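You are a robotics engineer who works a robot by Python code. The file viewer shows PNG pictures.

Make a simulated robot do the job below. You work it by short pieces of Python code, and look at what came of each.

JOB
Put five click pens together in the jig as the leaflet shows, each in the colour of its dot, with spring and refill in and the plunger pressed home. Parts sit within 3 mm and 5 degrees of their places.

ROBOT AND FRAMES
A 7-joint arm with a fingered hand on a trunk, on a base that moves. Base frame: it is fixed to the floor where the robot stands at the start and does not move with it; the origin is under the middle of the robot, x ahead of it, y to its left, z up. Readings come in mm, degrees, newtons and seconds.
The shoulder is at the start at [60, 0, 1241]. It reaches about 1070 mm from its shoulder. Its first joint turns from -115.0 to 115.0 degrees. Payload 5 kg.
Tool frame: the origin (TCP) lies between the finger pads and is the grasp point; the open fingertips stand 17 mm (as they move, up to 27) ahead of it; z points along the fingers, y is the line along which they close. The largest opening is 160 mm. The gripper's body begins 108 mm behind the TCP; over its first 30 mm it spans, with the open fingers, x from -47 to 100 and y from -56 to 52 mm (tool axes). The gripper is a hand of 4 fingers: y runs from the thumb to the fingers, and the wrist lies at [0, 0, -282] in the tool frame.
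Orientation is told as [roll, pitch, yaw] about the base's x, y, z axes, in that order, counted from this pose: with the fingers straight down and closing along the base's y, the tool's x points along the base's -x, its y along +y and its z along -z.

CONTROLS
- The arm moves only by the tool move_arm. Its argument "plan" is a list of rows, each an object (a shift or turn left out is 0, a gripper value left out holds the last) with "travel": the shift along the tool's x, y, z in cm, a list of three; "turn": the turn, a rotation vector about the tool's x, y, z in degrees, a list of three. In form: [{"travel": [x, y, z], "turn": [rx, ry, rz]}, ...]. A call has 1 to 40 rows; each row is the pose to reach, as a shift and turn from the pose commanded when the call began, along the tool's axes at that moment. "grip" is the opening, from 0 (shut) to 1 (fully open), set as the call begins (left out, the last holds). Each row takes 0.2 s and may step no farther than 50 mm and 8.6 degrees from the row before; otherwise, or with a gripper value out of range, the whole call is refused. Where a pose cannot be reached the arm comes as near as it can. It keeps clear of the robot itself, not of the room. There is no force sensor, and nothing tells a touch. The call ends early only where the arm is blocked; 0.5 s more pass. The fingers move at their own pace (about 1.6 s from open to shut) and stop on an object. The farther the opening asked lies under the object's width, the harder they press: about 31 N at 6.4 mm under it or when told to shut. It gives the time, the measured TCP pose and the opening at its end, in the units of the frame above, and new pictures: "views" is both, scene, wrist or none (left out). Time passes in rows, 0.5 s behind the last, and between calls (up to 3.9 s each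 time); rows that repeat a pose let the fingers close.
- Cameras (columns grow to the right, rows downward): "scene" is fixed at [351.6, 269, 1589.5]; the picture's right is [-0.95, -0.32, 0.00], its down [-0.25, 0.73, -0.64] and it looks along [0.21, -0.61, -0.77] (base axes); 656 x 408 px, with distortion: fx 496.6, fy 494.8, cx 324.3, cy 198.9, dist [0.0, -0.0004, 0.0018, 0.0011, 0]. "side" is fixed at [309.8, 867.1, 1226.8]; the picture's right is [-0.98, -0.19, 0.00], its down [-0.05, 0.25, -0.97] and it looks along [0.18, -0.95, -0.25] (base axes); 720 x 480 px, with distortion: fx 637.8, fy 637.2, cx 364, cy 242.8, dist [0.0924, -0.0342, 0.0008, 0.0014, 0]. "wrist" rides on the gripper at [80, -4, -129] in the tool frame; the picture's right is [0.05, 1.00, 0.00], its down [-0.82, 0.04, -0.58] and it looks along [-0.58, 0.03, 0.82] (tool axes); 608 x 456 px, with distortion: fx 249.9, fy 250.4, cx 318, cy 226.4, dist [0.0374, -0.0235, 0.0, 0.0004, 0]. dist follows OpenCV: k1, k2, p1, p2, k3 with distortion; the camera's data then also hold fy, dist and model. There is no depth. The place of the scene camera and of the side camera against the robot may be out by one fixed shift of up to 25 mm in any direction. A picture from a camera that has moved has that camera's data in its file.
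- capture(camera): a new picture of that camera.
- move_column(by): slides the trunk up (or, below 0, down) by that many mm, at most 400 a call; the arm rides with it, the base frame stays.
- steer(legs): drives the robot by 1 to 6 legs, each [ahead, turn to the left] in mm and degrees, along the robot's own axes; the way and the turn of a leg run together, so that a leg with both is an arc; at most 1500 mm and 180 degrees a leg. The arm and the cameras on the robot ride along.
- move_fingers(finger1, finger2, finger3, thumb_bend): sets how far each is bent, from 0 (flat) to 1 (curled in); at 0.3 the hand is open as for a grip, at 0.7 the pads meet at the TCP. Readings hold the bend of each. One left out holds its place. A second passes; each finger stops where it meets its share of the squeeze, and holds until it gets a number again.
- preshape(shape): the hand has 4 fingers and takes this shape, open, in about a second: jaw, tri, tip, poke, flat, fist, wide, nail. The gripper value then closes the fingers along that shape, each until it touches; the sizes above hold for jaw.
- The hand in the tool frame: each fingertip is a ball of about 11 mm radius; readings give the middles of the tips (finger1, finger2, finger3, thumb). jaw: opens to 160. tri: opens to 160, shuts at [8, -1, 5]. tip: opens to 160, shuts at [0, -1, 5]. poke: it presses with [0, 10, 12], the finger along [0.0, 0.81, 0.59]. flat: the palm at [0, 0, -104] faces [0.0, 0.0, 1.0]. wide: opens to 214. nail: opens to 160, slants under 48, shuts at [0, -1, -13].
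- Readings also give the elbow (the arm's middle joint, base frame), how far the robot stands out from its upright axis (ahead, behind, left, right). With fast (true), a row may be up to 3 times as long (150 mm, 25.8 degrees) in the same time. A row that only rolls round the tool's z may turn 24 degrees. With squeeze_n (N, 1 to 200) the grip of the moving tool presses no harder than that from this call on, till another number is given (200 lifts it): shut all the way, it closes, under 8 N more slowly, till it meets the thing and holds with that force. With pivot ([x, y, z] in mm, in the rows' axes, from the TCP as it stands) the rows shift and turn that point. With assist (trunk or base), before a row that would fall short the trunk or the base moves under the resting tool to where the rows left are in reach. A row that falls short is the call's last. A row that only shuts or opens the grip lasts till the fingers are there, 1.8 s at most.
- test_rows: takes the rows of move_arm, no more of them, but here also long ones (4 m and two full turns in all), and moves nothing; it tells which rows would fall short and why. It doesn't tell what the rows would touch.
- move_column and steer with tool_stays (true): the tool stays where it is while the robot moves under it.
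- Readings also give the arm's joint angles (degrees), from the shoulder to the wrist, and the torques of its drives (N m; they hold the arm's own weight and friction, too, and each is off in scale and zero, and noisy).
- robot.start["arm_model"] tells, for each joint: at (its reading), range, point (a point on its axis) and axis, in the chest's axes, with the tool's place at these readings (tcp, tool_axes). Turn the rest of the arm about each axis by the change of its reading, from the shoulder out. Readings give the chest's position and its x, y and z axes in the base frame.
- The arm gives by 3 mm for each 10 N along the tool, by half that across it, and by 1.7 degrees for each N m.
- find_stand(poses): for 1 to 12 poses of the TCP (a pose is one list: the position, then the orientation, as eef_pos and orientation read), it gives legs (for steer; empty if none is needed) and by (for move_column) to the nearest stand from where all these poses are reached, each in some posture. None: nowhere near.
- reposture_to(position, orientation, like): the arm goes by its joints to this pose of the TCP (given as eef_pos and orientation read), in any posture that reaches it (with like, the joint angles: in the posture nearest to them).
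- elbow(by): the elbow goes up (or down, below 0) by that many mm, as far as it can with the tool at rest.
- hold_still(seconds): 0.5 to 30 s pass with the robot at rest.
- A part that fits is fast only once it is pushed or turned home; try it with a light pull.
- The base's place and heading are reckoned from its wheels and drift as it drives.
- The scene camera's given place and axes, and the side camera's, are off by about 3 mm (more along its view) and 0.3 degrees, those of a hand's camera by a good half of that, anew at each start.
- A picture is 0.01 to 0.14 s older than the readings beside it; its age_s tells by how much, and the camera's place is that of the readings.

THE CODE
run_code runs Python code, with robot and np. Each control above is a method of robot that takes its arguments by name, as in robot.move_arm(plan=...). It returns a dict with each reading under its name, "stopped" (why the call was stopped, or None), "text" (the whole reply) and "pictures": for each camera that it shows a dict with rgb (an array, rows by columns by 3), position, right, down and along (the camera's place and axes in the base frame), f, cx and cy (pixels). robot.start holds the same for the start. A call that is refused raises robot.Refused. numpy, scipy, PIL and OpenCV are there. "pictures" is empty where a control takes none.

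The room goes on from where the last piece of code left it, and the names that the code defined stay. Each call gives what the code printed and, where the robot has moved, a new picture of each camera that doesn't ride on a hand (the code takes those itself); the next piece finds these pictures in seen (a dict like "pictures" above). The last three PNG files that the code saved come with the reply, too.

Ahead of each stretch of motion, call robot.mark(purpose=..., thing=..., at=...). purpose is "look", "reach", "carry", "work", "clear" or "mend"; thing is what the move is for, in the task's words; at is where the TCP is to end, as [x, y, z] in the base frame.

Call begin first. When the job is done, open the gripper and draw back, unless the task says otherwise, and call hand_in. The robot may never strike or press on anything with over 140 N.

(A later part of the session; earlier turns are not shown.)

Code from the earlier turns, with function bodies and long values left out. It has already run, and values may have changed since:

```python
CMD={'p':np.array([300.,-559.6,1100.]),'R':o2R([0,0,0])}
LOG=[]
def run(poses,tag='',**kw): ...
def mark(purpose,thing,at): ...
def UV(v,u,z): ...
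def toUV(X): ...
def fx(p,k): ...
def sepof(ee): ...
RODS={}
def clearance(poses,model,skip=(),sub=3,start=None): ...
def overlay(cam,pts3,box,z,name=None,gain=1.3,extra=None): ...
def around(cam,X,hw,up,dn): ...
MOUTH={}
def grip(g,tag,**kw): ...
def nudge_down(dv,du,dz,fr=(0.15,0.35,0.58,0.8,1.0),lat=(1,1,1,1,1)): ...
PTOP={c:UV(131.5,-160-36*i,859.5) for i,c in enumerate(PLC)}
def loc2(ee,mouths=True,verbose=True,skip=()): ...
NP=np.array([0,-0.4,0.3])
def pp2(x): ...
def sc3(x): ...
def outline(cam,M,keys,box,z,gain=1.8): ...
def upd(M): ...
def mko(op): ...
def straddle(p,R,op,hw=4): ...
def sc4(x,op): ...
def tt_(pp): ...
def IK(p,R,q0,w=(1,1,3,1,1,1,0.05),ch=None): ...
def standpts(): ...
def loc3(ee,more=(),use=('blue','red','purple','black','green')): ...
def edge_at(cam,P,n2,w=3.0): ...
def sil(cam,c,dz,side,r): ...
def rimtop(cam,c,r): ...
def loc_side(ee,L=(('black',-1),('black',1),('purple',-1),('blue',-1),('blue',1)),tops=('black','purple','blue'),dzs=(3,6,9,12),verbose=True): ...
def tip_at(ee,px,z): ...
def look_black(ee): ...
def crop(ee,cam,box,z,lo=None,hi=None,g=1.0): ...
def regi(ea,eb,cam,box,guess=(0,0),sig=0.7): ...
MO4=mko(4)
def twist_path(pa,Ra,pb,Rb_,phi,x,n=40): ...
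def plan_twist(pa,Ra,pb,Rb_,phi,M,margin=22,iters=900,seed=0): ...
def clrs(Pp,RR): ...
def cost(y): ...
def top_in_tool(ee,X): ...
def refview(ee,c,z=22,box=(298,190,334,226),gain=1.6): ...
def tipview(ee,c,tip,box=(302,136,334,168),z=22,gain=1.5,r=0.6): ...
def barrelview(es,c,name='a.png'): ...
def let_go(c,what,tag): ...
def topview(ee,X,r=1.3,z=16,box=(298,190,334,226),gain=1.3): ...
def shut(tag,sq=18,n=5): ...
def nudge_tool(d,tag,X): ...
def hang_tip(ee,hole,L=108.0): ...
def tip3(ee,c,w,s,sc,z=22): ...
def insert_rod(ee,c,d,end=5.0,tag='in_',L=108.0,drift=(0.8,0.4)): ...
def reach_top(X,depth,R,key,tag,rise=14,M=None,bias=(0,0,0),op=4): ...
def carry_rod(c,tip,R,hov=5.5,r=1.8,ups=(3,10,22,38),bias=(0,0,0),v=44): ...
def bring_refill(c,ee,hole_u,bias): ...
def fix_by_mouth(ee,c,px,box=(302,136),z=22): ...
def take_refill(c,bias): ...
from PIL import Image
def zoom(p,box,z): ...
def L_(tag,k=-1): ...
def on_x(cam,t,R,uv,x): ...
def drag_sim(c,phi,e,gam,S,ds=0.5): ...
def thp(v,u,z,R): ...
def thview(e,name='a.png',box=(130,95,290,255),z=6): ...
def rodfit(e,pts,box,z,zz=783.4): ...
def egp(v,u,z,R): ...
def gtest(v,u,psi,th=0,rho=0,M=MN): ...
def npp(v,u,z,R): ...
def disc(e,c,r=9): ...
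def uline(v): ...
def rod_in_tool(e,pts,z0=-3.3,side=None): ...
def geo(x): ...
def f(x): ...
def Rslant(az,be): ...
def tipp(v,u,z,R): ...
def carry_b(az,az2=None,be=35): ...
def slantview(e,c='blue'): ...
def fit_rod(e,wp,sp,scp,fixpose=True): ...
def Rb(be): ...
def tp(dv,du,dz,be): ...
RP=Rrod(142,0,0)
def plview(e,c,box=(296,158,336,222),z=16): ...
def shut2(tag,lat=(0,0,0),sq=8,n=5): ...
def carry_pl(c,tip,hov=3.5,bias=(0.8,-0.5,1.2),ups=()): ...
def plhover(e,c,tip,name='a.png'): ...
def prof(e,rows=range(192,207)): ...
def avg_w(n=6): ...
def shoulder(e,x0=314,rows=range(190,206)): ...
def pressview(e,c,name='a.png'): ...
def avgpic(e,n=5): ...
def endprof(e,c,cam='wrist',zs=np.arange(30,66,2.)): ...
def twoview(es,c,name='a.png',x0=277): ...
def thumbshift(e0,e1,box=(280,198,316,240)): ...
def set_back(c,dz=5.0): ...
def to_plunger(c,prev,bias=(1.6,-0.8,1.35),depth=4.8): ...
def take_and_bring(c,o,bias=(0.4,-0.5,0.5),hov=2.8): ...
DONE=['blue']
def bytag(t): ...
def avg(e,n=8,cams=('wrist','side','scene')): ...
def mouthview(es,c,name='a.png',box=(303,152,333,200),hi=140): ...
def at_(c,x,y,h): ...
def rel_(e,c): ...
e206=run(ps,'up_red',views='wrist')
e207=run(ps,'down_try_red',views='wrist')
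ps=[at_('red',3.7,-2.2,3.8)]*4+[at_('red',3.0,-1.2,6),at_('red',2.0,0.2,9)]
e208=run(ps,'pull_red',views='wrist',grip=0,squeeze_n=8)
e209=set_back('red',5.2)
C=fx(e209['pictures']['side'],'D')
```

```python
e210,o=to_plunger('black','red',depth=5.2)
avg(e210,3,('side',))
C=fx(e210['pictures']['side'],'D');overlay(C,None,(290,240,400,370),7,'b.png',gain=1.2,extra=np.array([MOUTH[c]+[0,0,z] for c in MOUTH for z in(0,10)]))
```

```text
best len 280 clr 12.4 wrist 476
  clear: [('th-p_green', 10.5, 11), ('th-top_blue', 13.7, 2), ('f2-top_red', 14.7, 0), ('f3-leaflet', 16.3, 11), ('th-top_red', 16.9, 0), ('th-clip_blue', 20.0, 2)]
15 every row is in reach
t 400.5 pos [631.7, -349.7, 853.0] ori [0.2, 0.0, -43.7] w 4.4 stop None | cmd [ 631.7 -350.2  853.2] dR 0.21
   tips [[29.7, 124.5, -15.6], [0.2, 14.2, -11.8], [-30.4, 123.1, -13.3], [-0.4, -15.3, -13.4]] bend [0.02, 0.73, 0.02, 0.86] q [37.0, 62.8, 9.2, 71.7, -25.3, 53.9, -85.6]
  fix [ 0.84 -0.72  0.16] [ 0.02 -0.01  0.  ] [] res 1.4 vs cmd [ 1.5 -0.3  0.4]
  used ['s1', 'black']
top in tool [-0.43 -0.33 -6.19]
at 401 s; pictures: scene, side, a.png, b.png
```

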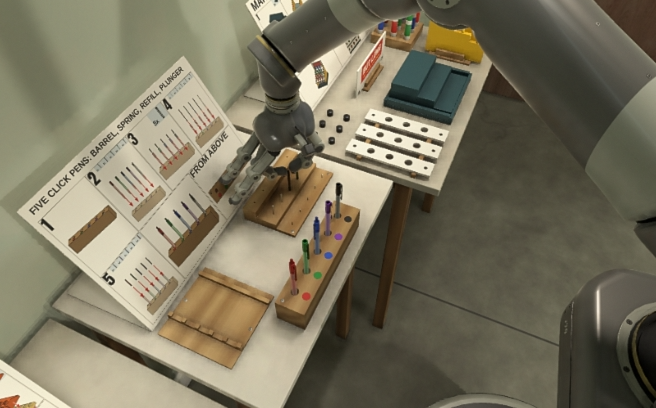

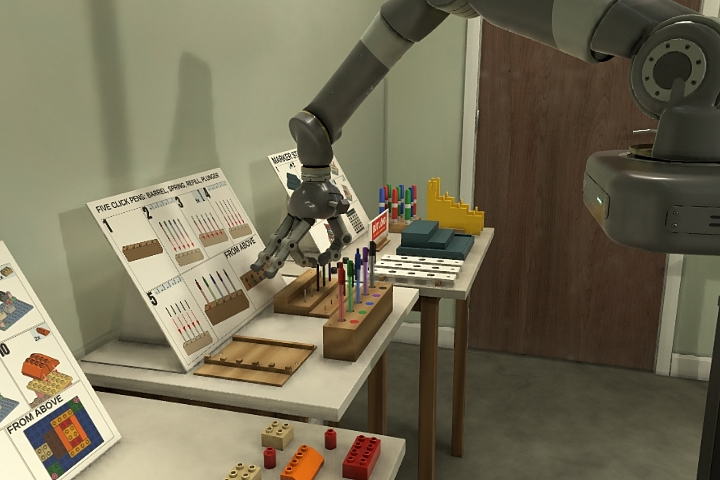

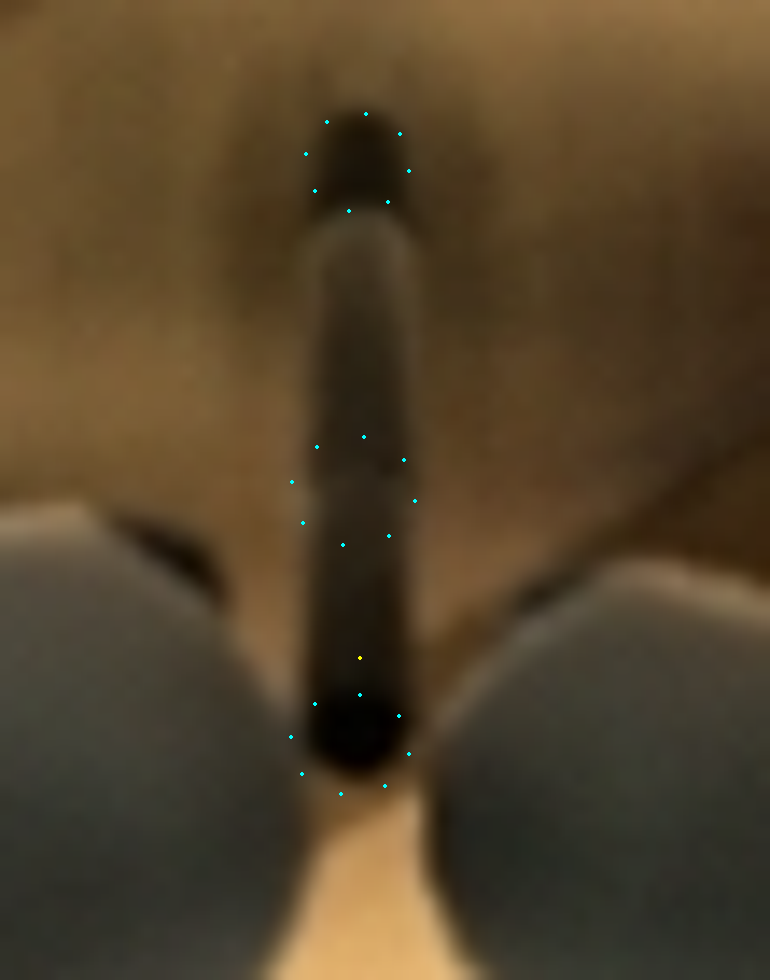

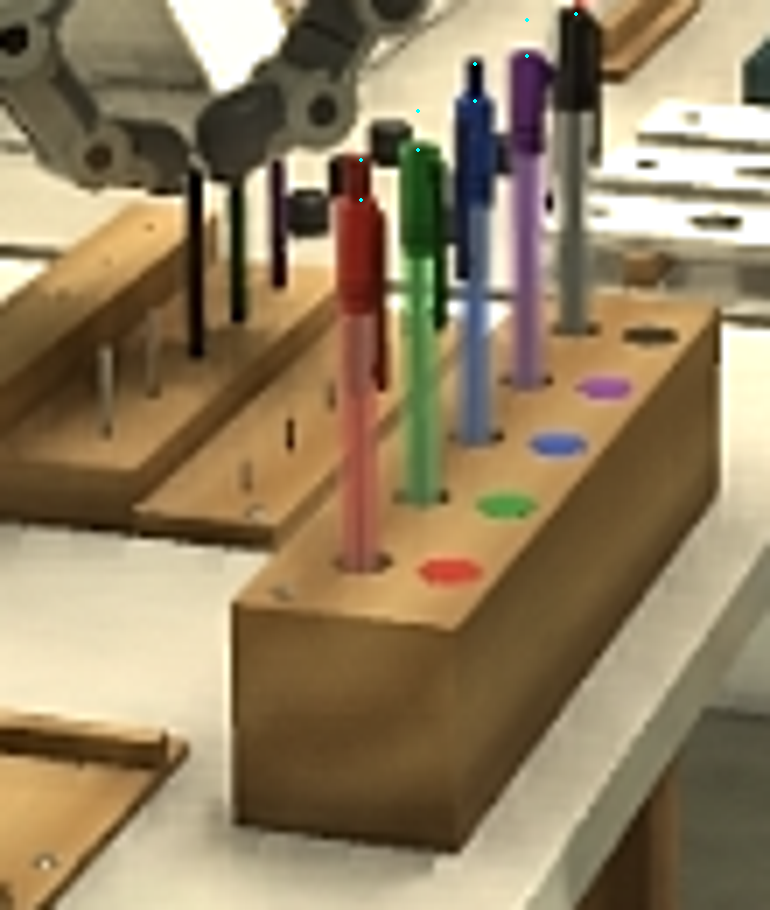

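```python
for i,u in((189,-160),(190,-160),(207,-196),(208,-196)):
    e=LOG[i];print(e['tag'],np.round(toUV(e['pose'][0]),1),np.round(top_in_tool(e,UV(131.5,u,859.5)),2),np.round(toUV(e['cmd'][0]),1),e['eef_pos'][2])
print(np.round(toUV(e210['pose'][0]),1),np.round(toUV(CMD['p']),1))
ims=[crop(e,'wrist',(296,165,338,235),11,0,130) for e in(LOG[189],LOG[190],LOG[207],LOG[208],e210)]
S=Image.new('RGB',(sum(i.width for i in ims),ims[0].height));x=0
for i in ims:S.paste(i,(x,0));x+=i.width
S.save('a.png')
```

```text
down_pblue [ 130.7 -160.5  854.8] [-0.34  1.32 -4.95] [ 129.3 -159.3  853.5] 853.8
close_pblue [ 131.1 -158.9  855. ] [-1.   -0.19 -4.76] [ 130.1 -158.6  853.5] 853.9
down_pred [ 132.1 -195.3  855. ] [ 0.01 -0.49 -4.79] [ 130.1 -194.9  853.6] 853.9
close_pred [ 131.1 -195.9  855. ] [-0.39  0.55 -4.81] [ 129.9 -195.2  853.6] 854.4
[ 131.6 -231.1  853.6] [ 130.1 -230.9  853.2]
at 401 s; pictures: none, as the robot has not moved
```

```python
S.save('cmp1.png');print(S.size)
```

```text
(2310, 770)
at 401 s; pictures: none, as the robot has not moved
```

```python
S.resize((1848,616)).save('a.png')
```

```text
at 401 s; pictures: a.png
```

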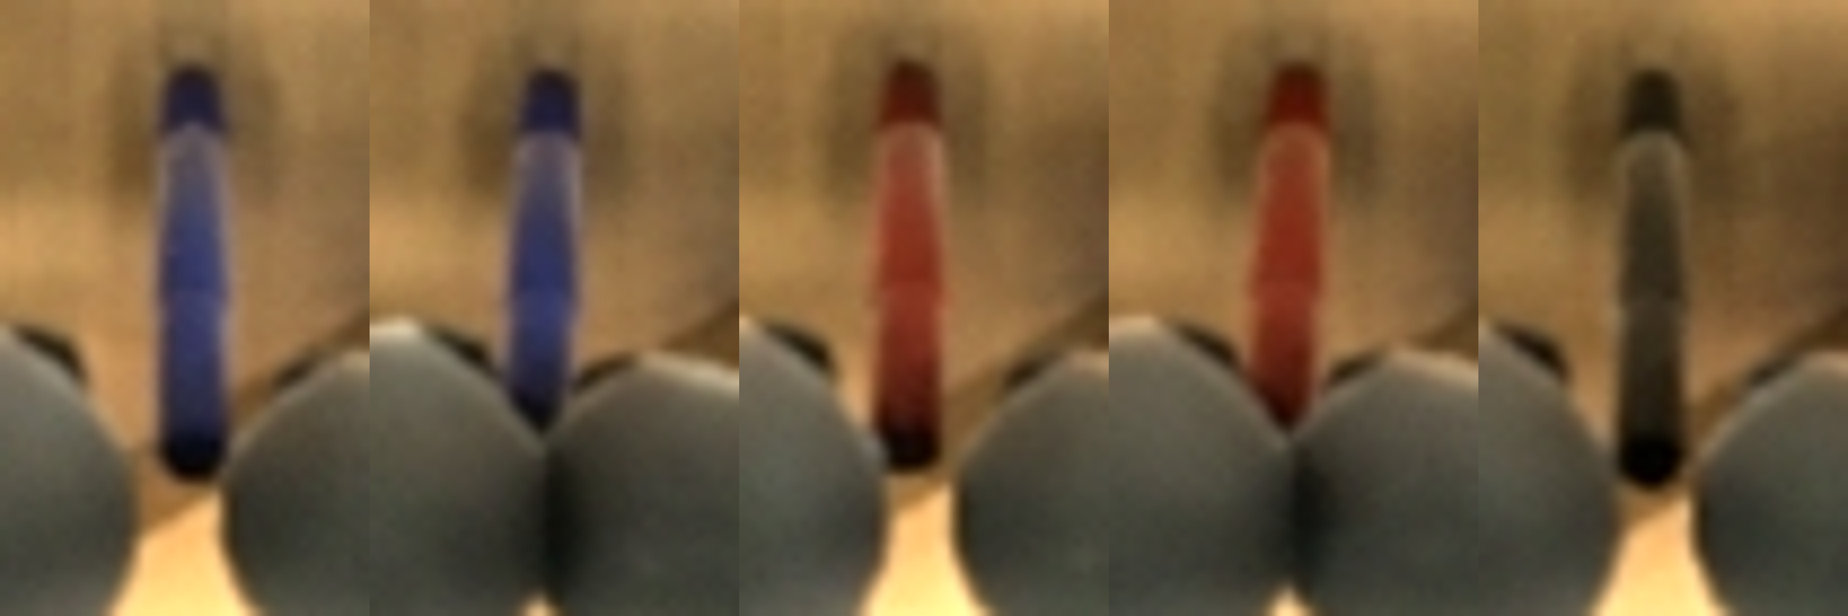

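```python
e211=shut2('close_pblack',(0,0,0),n=5);oo=top_in_tool(e211,PTOP['black']);print(np.round(oo,2),shoulder(e211))
avg(e211,4,('wrist',))
ims=[crop(e,'wrist',(296,165,338,245),11,0,130) for e in(LOG[190],LOG[208],e210,e211)]
S=Image.new('RGB',(sum(i.width for i in ims),ims[0].height));x=0
for i in ims:S.paste(i,(x,0));x+=i.width
S.save('a.png')
```

```text
t 402.3 pos [632.6, -349.9, 854.0] ori [0.2, 0.0, -43.7] w 0.3 stop None | cmd [ 631.7 -350.2  853.2] dR 0.21
   tips [[30.1, 98.9, 3.8], [0.0, 9.5, -12.3], [-29.6, 102.2, 1.8], [-0.2, -11.8, -14.3]] bend [0.23, 0.75, 0.21, 0.85] q [37.0, 62.7, 9.2, 71.8, -25.3, 53.9, -85.6]
  fix [ 0.58 -1.4   0.48] [-0.02 -0.    0.02] [] res 0.5 vs cmd [ 1.6 -0.   1.1]
  used ['s1']
sep 21.4
[-0.51 -0.55 -5.49] (np.float64(197.64), np.float64(5.7))
at 402 s; pictures: scene, side, a.png
```

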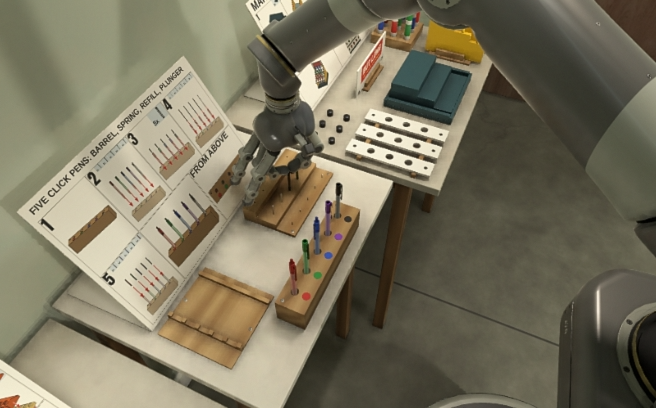

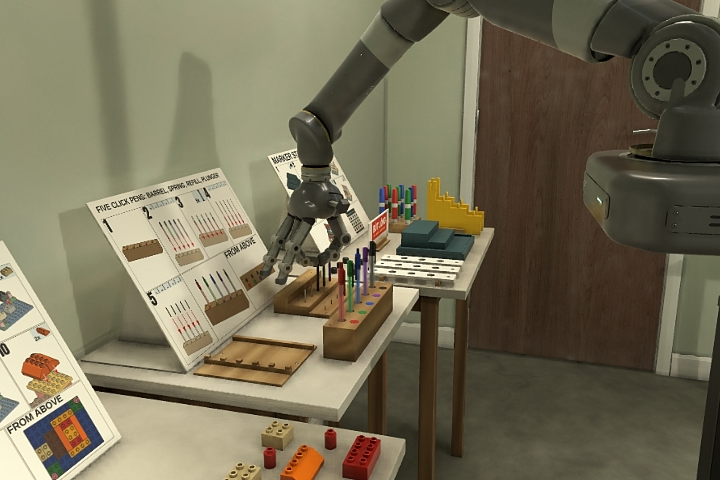

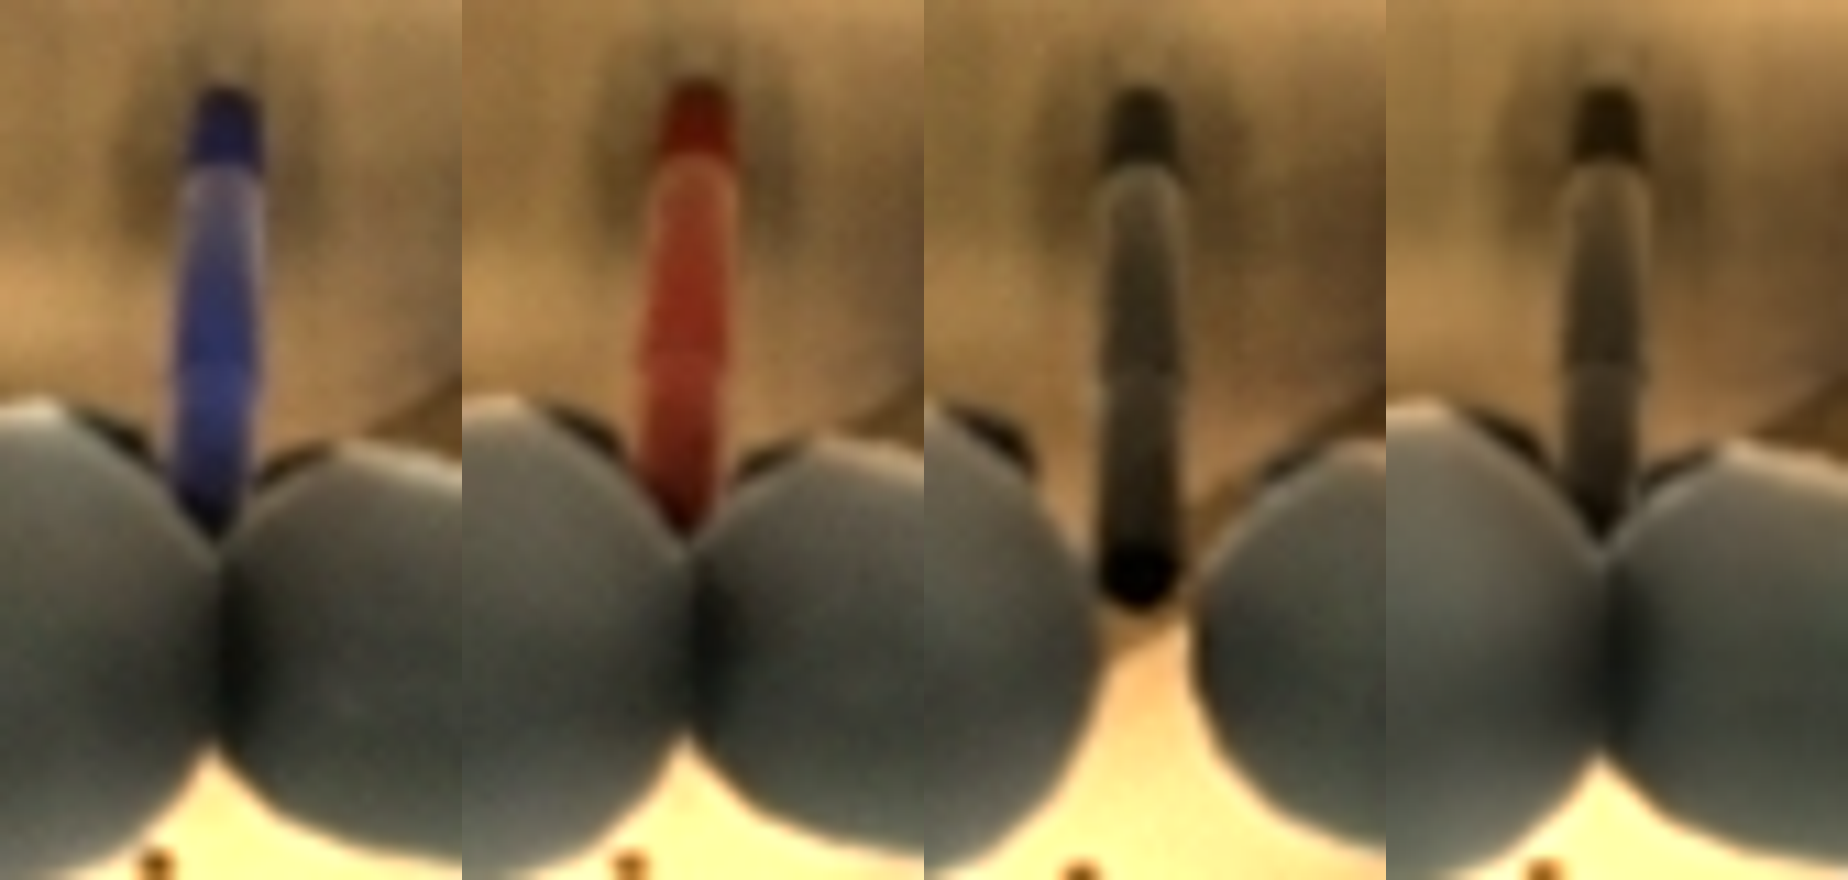

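```python
def bring(c,e1,oo,bias=(0.6,-0.7,0.6),hov=3.2):
    tip=NP+np.array([oo[0]*0.7,0,58.5+oo[2]]);PTOP.pop(c,None);RODS.pop('p_'+c,None)
    ps,cl_,ok=carry_pl(c,tip,hov=hov,bias=bias,ups=(3,8,15,23,32))
    if ok and cl_>9:
        mark('carry',c+' plunger',ps[-1][0]);e2=run(ps,'hov_pl_'+c,views='wrist');loc2(e2,skip=tuple(DONE)+(c,));avg(e2,6);print(shoulder(e2));plhover(e2,c,tip);return e2,tip
e212,tipP=bring('black',e211,oo)
mouthview([e212],'black','b.png',box=(301,152,331,200),hi=120)
```

```text
best len 182 clr 14.6 wrist 533
  clear: [('part-clip_black', 20.1, 5), ('part-b_black', 21.9, 5), ('part-p_green', 33.5, 0), ('part-st3', 42.7, 0), ('part-st2', 43.8, 0), ('th-p_green', 47.4, 0)]
15 every row is in reach
t 405.8 pos [505.7, -290.1, 983.8] ori [0.2, 0.0, -43.7] w 0.3 stop None | cmd [ 506.1 -288.8  984.9] dR 0.21
   tips [[30.2, 96.9, 3.3], [-0.5, 8.5, -12.1], [-29.6, 99.7, 2.9], [-0.2, -11.8, -14.3]] bend [0.25, 0.75, 0.23, 0.85] q [42.1, 33.7, 11.3, 106.0, -21.7, 47.9, -84.6]
  used ['d_green', 'd_blue', 'd_purple', 'd_black', 'm_green']
  fix [ 0.86 -0.01  1.84] [-0.1  -0.08  0.01] [] res 3.5 vs cmd [ 0.6 -1.   1.3]
(np.float64(196.85), np.float64(3.5))
tip [ 0.15 -0.3   3.91] sep 20.4
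at 406 s; pictures: scene, side, a.png, b.png
```

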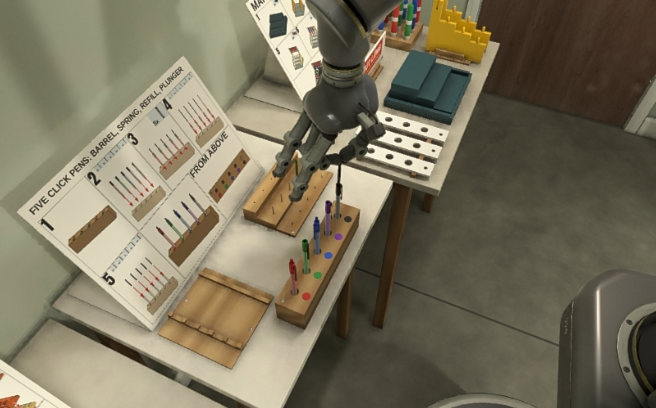

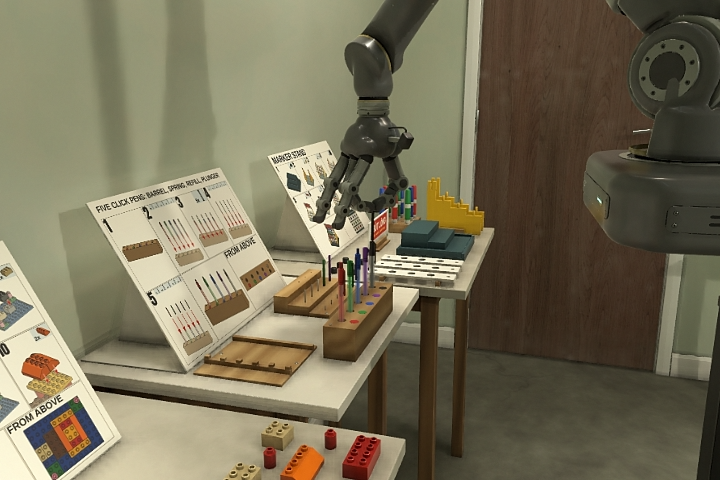

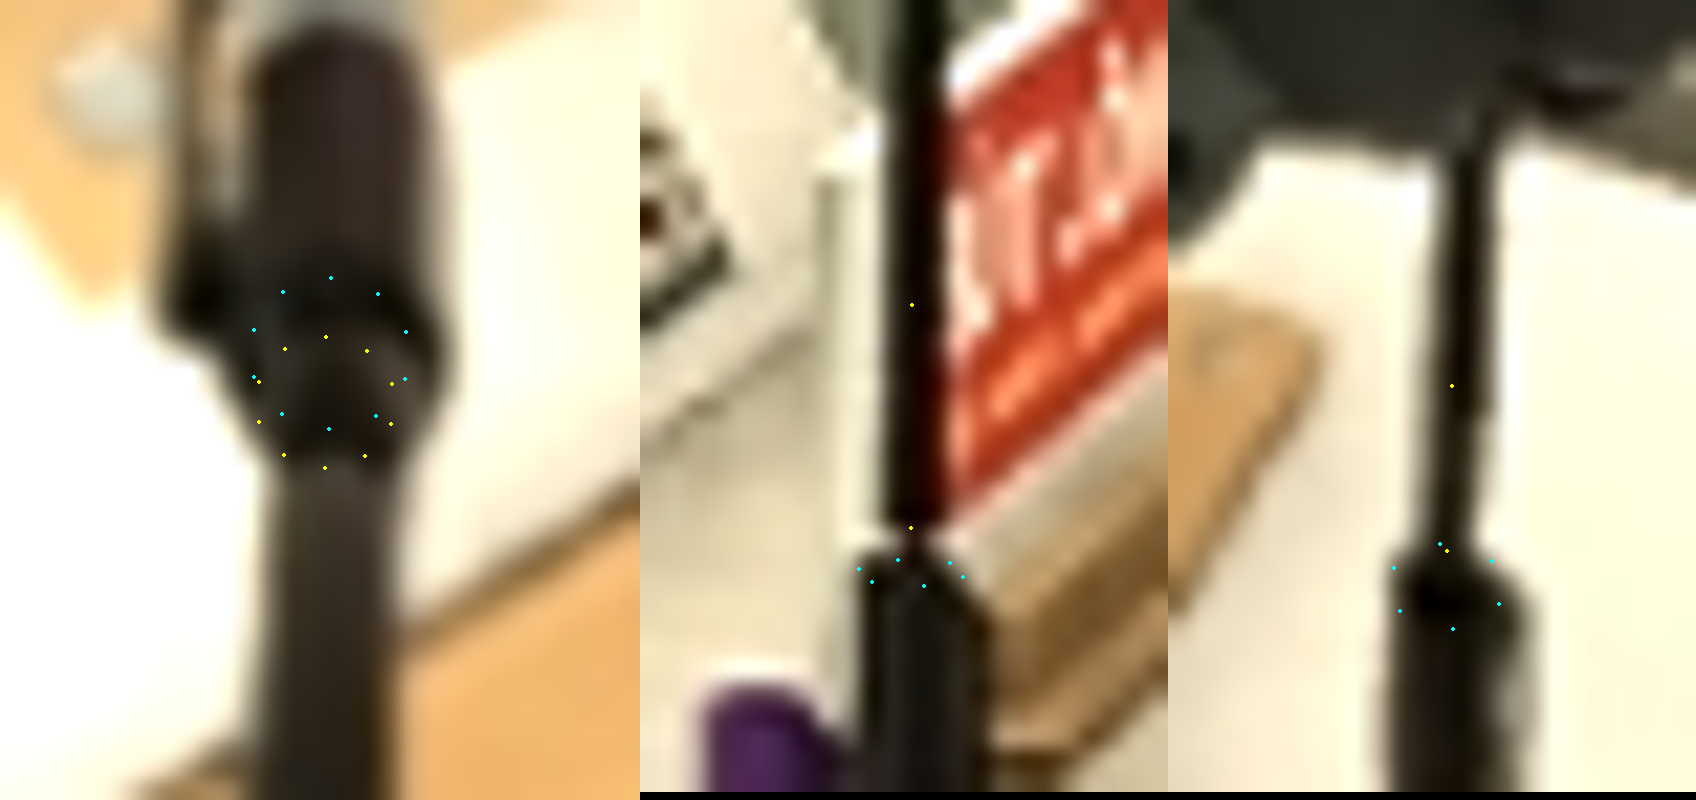

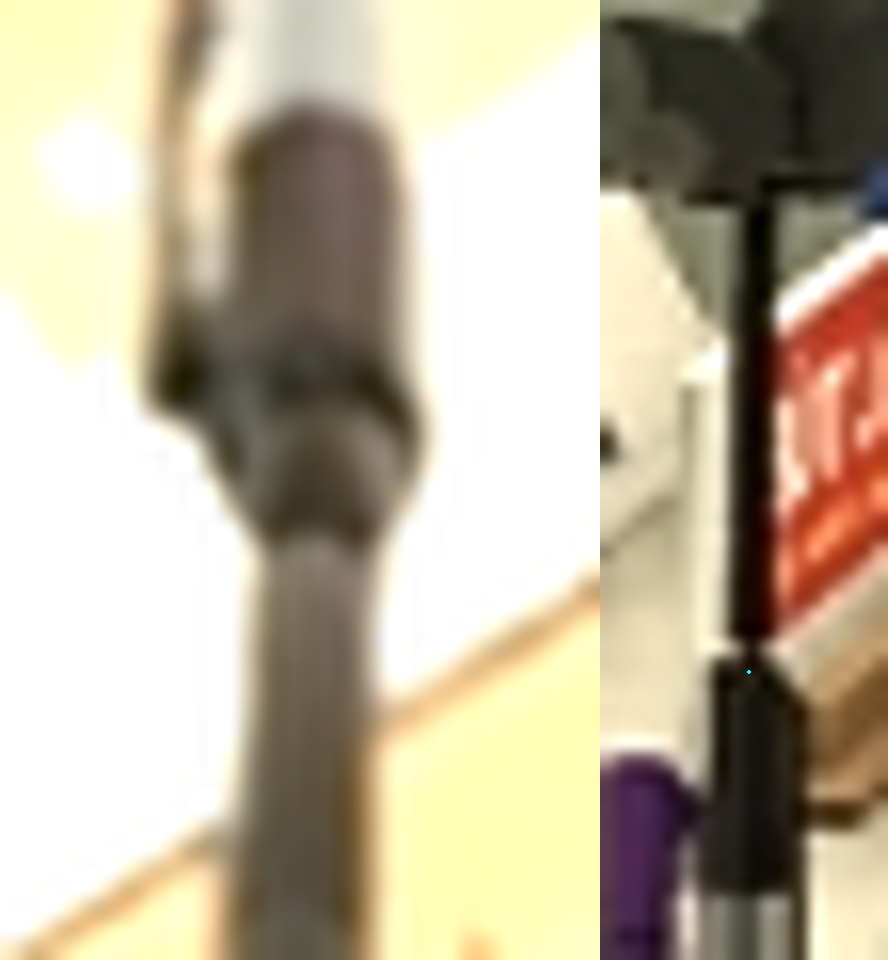

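```python
e213=run(nudge_down(0.3,-0.25,7,fr=(0.15,0.35,0.58,0.8,1),lat=(1,1,1,1,1)),'in_pl_black',views='wrist');loc2(e213,skip=tuple(DONE)+('black',));avg(e213,6);print(shoulder(e212),shoulder(e213),sepof(e213))
mouthview([e212,e213],'black','a.png',box=(301,156,331,204),hi=120)
```

```text
t 407.1 pos [507.3, -290.1, 977.9] ori [0.2, 0.0, -43.7] w 0.3 stop None | cmd [ 506.4 -289.1  977.9] dR 0.21
   tips [[30.2, 96.9, 3.3], [-0.5, 8.5, -12.1], [-29.6, 99.7, 2.9], [-0.2, -11.8, -14.3]] bend [0.25, 0.75, 0.23, 0.85] q [42.0, 34.5, 11.1, 105.9, -21.7, 47.1, -84.3]
  used ['d_green', 'd_blue', 'd_purple', 'd_black', 'm_green']
  fix [ 0.72 -0.66  1.46] [-0.27 -0.07  0.01] [] res 2.4 vs cmd [ 1.1 -1.1  2. ]
(np.float64(196.85), np.float64(3.5)) (np.float64(196.89), np.float64(3.9)) 20.421067552897426
at 407 s; pictures: scene, side, a.png
```

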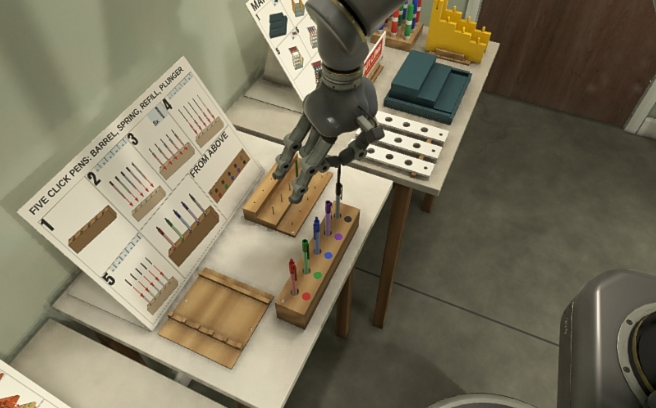

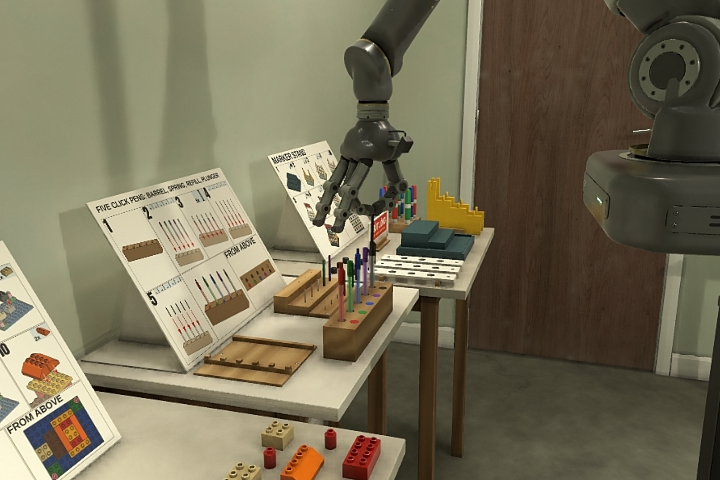

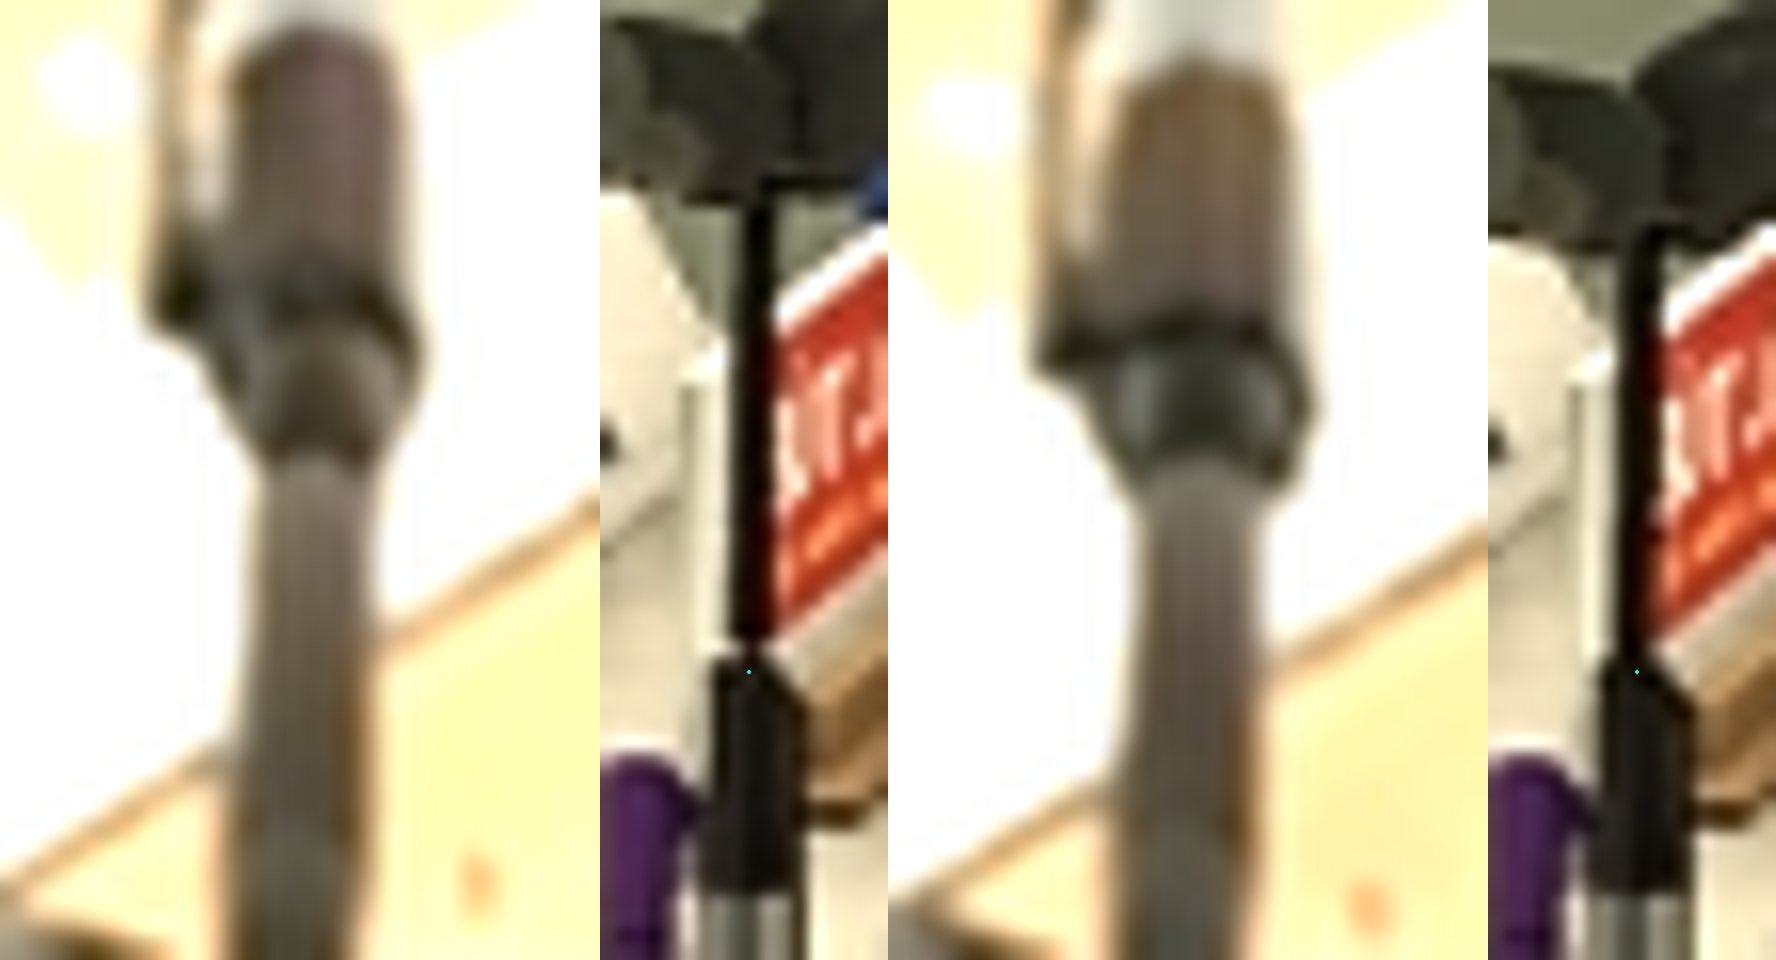

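```python
def cmdrel(c): return RP.T@(CMD['p']+RP@NP-MOUTH[c])
def lower_in(c,h=11.5):
    dz=-cmdrel(c)[2]-h
    e=run(nudge_down(0,0,dz,fr=(0.13,0.36,0.62,0.86,1)),'in2_pl_'+c,views='wrist');loc2(e,skip=tuple(DONE)+(c,));avg(e,4);print(shoulder(e),sepof(e),np.round(cmdrel(c),1),rel_(e,c));return e
e214=lower_in('black')
twoview([e214],'black',x0=288)
```

```text
t 408.6 pos [505.6, -289.2, 940.9] ori [0.2, 0.0, -43.7] w 0.3 stop None | cmd [ 506.4 -289.1  940.8] dR 0.21
   tips [[30.2, 96.9, 3.3], [0.6, 8.7, -11.0], [-29.6, 99.7, 2.9], [0.2, -10.3, -14.0]] bend [0.25, 0.75, 0.23, 0.85] q [41.4, 38.4, 10.3, 106.0, -21.5, 42.3, -82.1]
  used ['d_green', 'd_blue', 'd_purple', 'd_black', 'm_green']
  fix [ 1.22 -0.82  1.56] [-0.24 -0.07 -0.  ] [] res 2.6 vs cmd [ 0.2 -1.2  1.7]
(np.float64(198.51), np.float64(5.1)) 19.239542614105982 [  0.9   0.2 -11.5] [ -0.1  -0.7 -13.2]
at 409 s; pictures: scene, side, a.png
```

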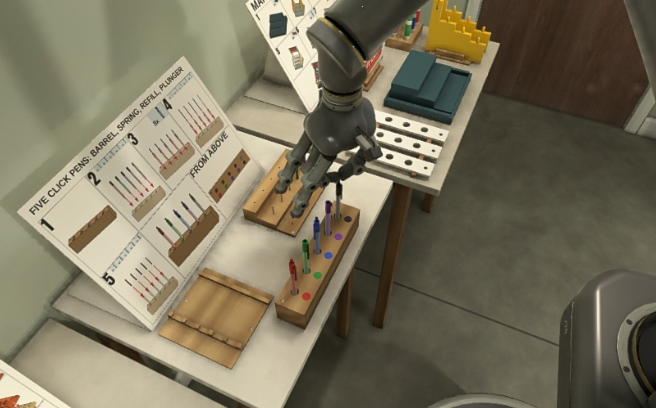

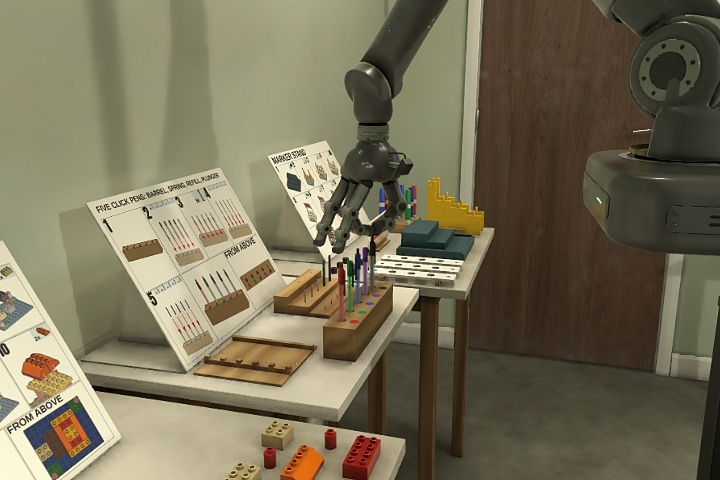

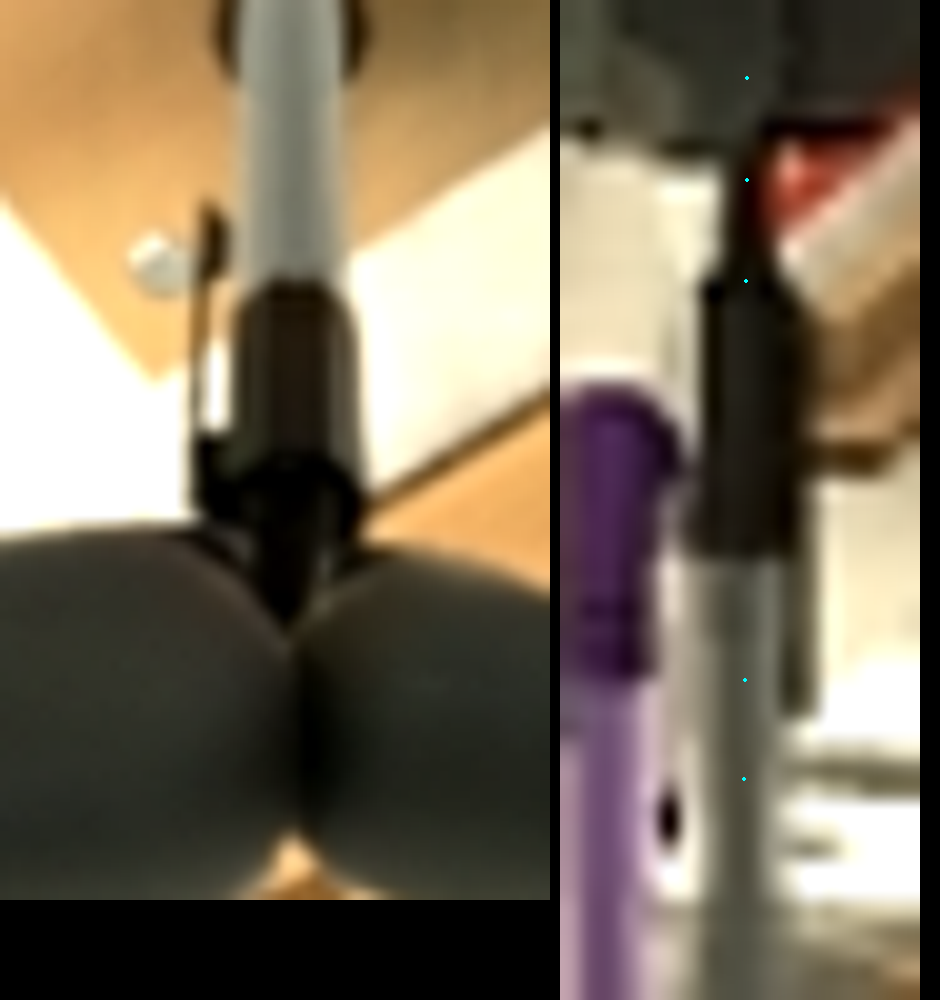

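```python
endprof(e214,'black','side',zs=np.arange(28,56,2.));endprof(e214,'black','wrist',zs=np.arange(28,56,2.))
mark('clear','black plunger',CMD['p'])
e215=grip(4/160,'rel_pblack',views='wrist');loc2(e215,skip=tuple(DONE)+('black',));avg(e215,4)
endprof(e215,'black','side',zs=np.arange(28,56,2.))
twoview([e214,e215],'black',x0=288)
```

```text
side 28:50 30:63 32:61 34:61 36:66 38:67 40:67 42:66 44:66 46:65 48:64 50:65 52:64 54:64
wrist 28:19 30:36 32:68 34:80 36:81 38:81 40:81 42:81 44:80 46:80 48:81 50:81 52:82 54:82
t 410.1 pos [505.8, -289.4, 940.5] ori [0.2, 0.0, -43.7] w 3.0 stop None | cmd [ 506.4 -289.1  940.8] dR 0.21
   tips [[30.0, 122.7, -14.3], [0.2, 13.6, -11.2], [-28.9, 123.3, -13.5], [-0.4, -13.9, -14.3]] bend [0.03, 0.73, 0.02, 0.85] q [41.4, 38.4, 10.3, 106.0, -21.5, 42.3, -82.1]
  used ['d_green', 'd_blue', 'd_purple', 'd_black', 'm_green']
  fix [ 0.64 -0.4   1.35] [-0.27 -0.08  0.  ] [] res 2.3 vs cmd [ 0.5 -1.4  1.3]
side 28:53 30:62 32:62 34:60 36:55 38:54 40:54 42:53 44:61 46:62 48:62 50:61 52:62 54:61
at 410 s; pictures: scene, side, a.png
```

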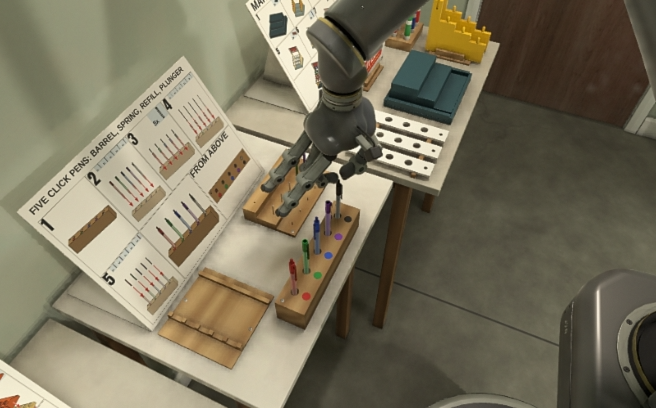

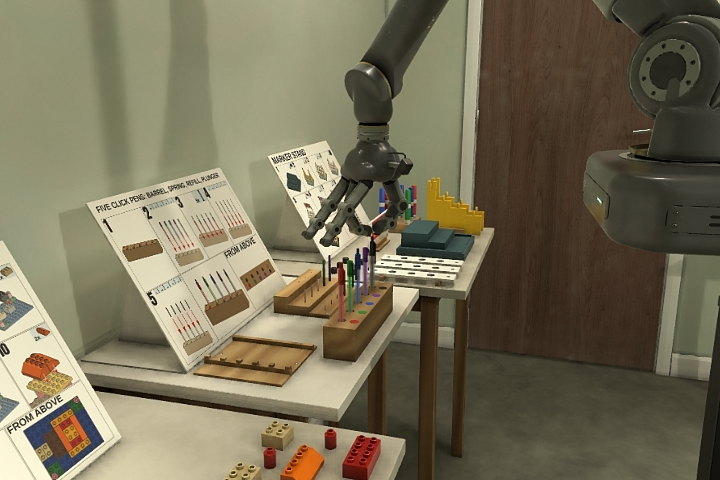

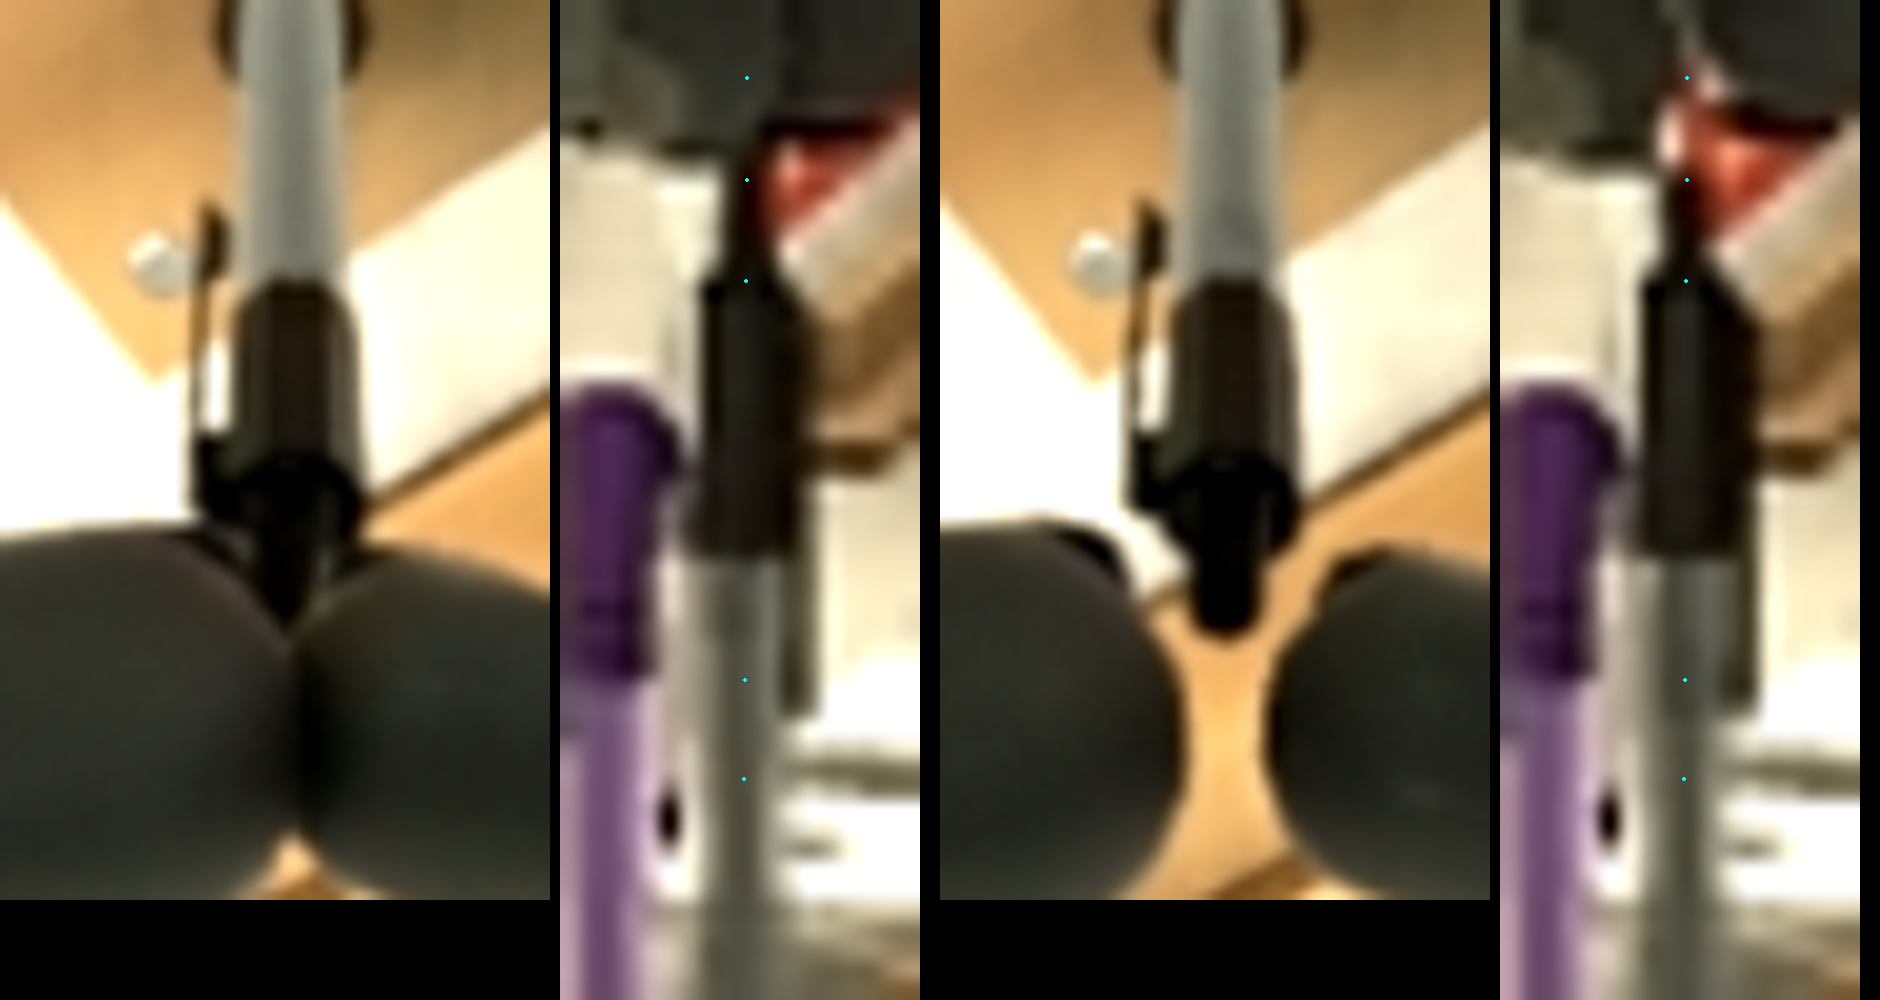

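```python
def press(c,dx=0.0,dy=0.0,deep=-5.9):
    x,y,z=cmdrel(c);x+=dx;y+=dy;bx,by=x+0.3,y+13.5;h0=max(-z,12)
    ps=[at_(c,x,y+4.5,h0+0.5),at_(c,bx,y+11,h0),at_(c,bx,by,10),at_(c,bx,by,5),at_(c,bx,by,0.5),at_(c,bx,by,-3.5),at_(c,bx,by,deep),at_(c,bx,by,deep),
        at_(c,bx,by,1),at_(c,bx,by,10),at_(c,bx,by-1,15),at_(c,bx,y+6,15),at_(c,x+0.2,y+0.8,12.5)]
    cl_=clearance(ps,MO4,skip=('b_'+c,'clip_'+c));s=tt_(ps);print(s)
    if cl_>5 and 'every row' in s:
        mark('work',c+' plunger',ps[7][0]);e=run(ps,'press_'+c,views='wrist');loc2(e,skip=tuple(DONE)+(c,));avg(e,4);print(np.round(cmdrel(c),1),rel_(e,c));return e
e216=press('black')
endprof(e216,'black','side',zs=np.arange(28,56,2.))
twoview([e215,e216],'black',x0=288)
```

```text
clear: [('f2-clip_purple', 10.1, 7), ('f2-b_purple', 12.7, 7), ('th-clip_purple', 25.8, 6), ('th-b_purple', 28.5, 6), ('f1-top_blue', 39.0, 7), ('f2-clip_blue', 41.1, 7)]
every row is in reach
t 413.2 pos [507.0, -287.5, 942.6] ori [0.2, 0.0, -43.7] w 3.5 stop None | cmd [ 506.8 -288.4  941.8] dR 0.21
   tips [[30.3, 124.1, -14.8], [0.2, 13.6, -11.2], [-30.2, 122.3, -13.0], [-0.4, -14.9, -14.4]] bend [0.02, 0.73, 0.03, 0.6] q [41.4, 38.2, 10.4, 106.1, -21.5, 42.5, -82.0]
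  used ['d_green', 'd_blue', 'd_purple', 'd_black', 'm_green']
  fix [ 0.6  -0.62  1.28] [-0.34 -0.07  0.  ] [] res 2.1 vs cmd [ 0.7 -0.4  2.2]
[  1.1   1.  -12.5] [  0.2   1.1 -14.7]
side 28:56 30:63 32:61 34:61 36:61 38:62 40:61 42:61 44:60 46:59 48:61 50:60 52:59 54:60
at 413 s; pictures: scene, side, a.png
```

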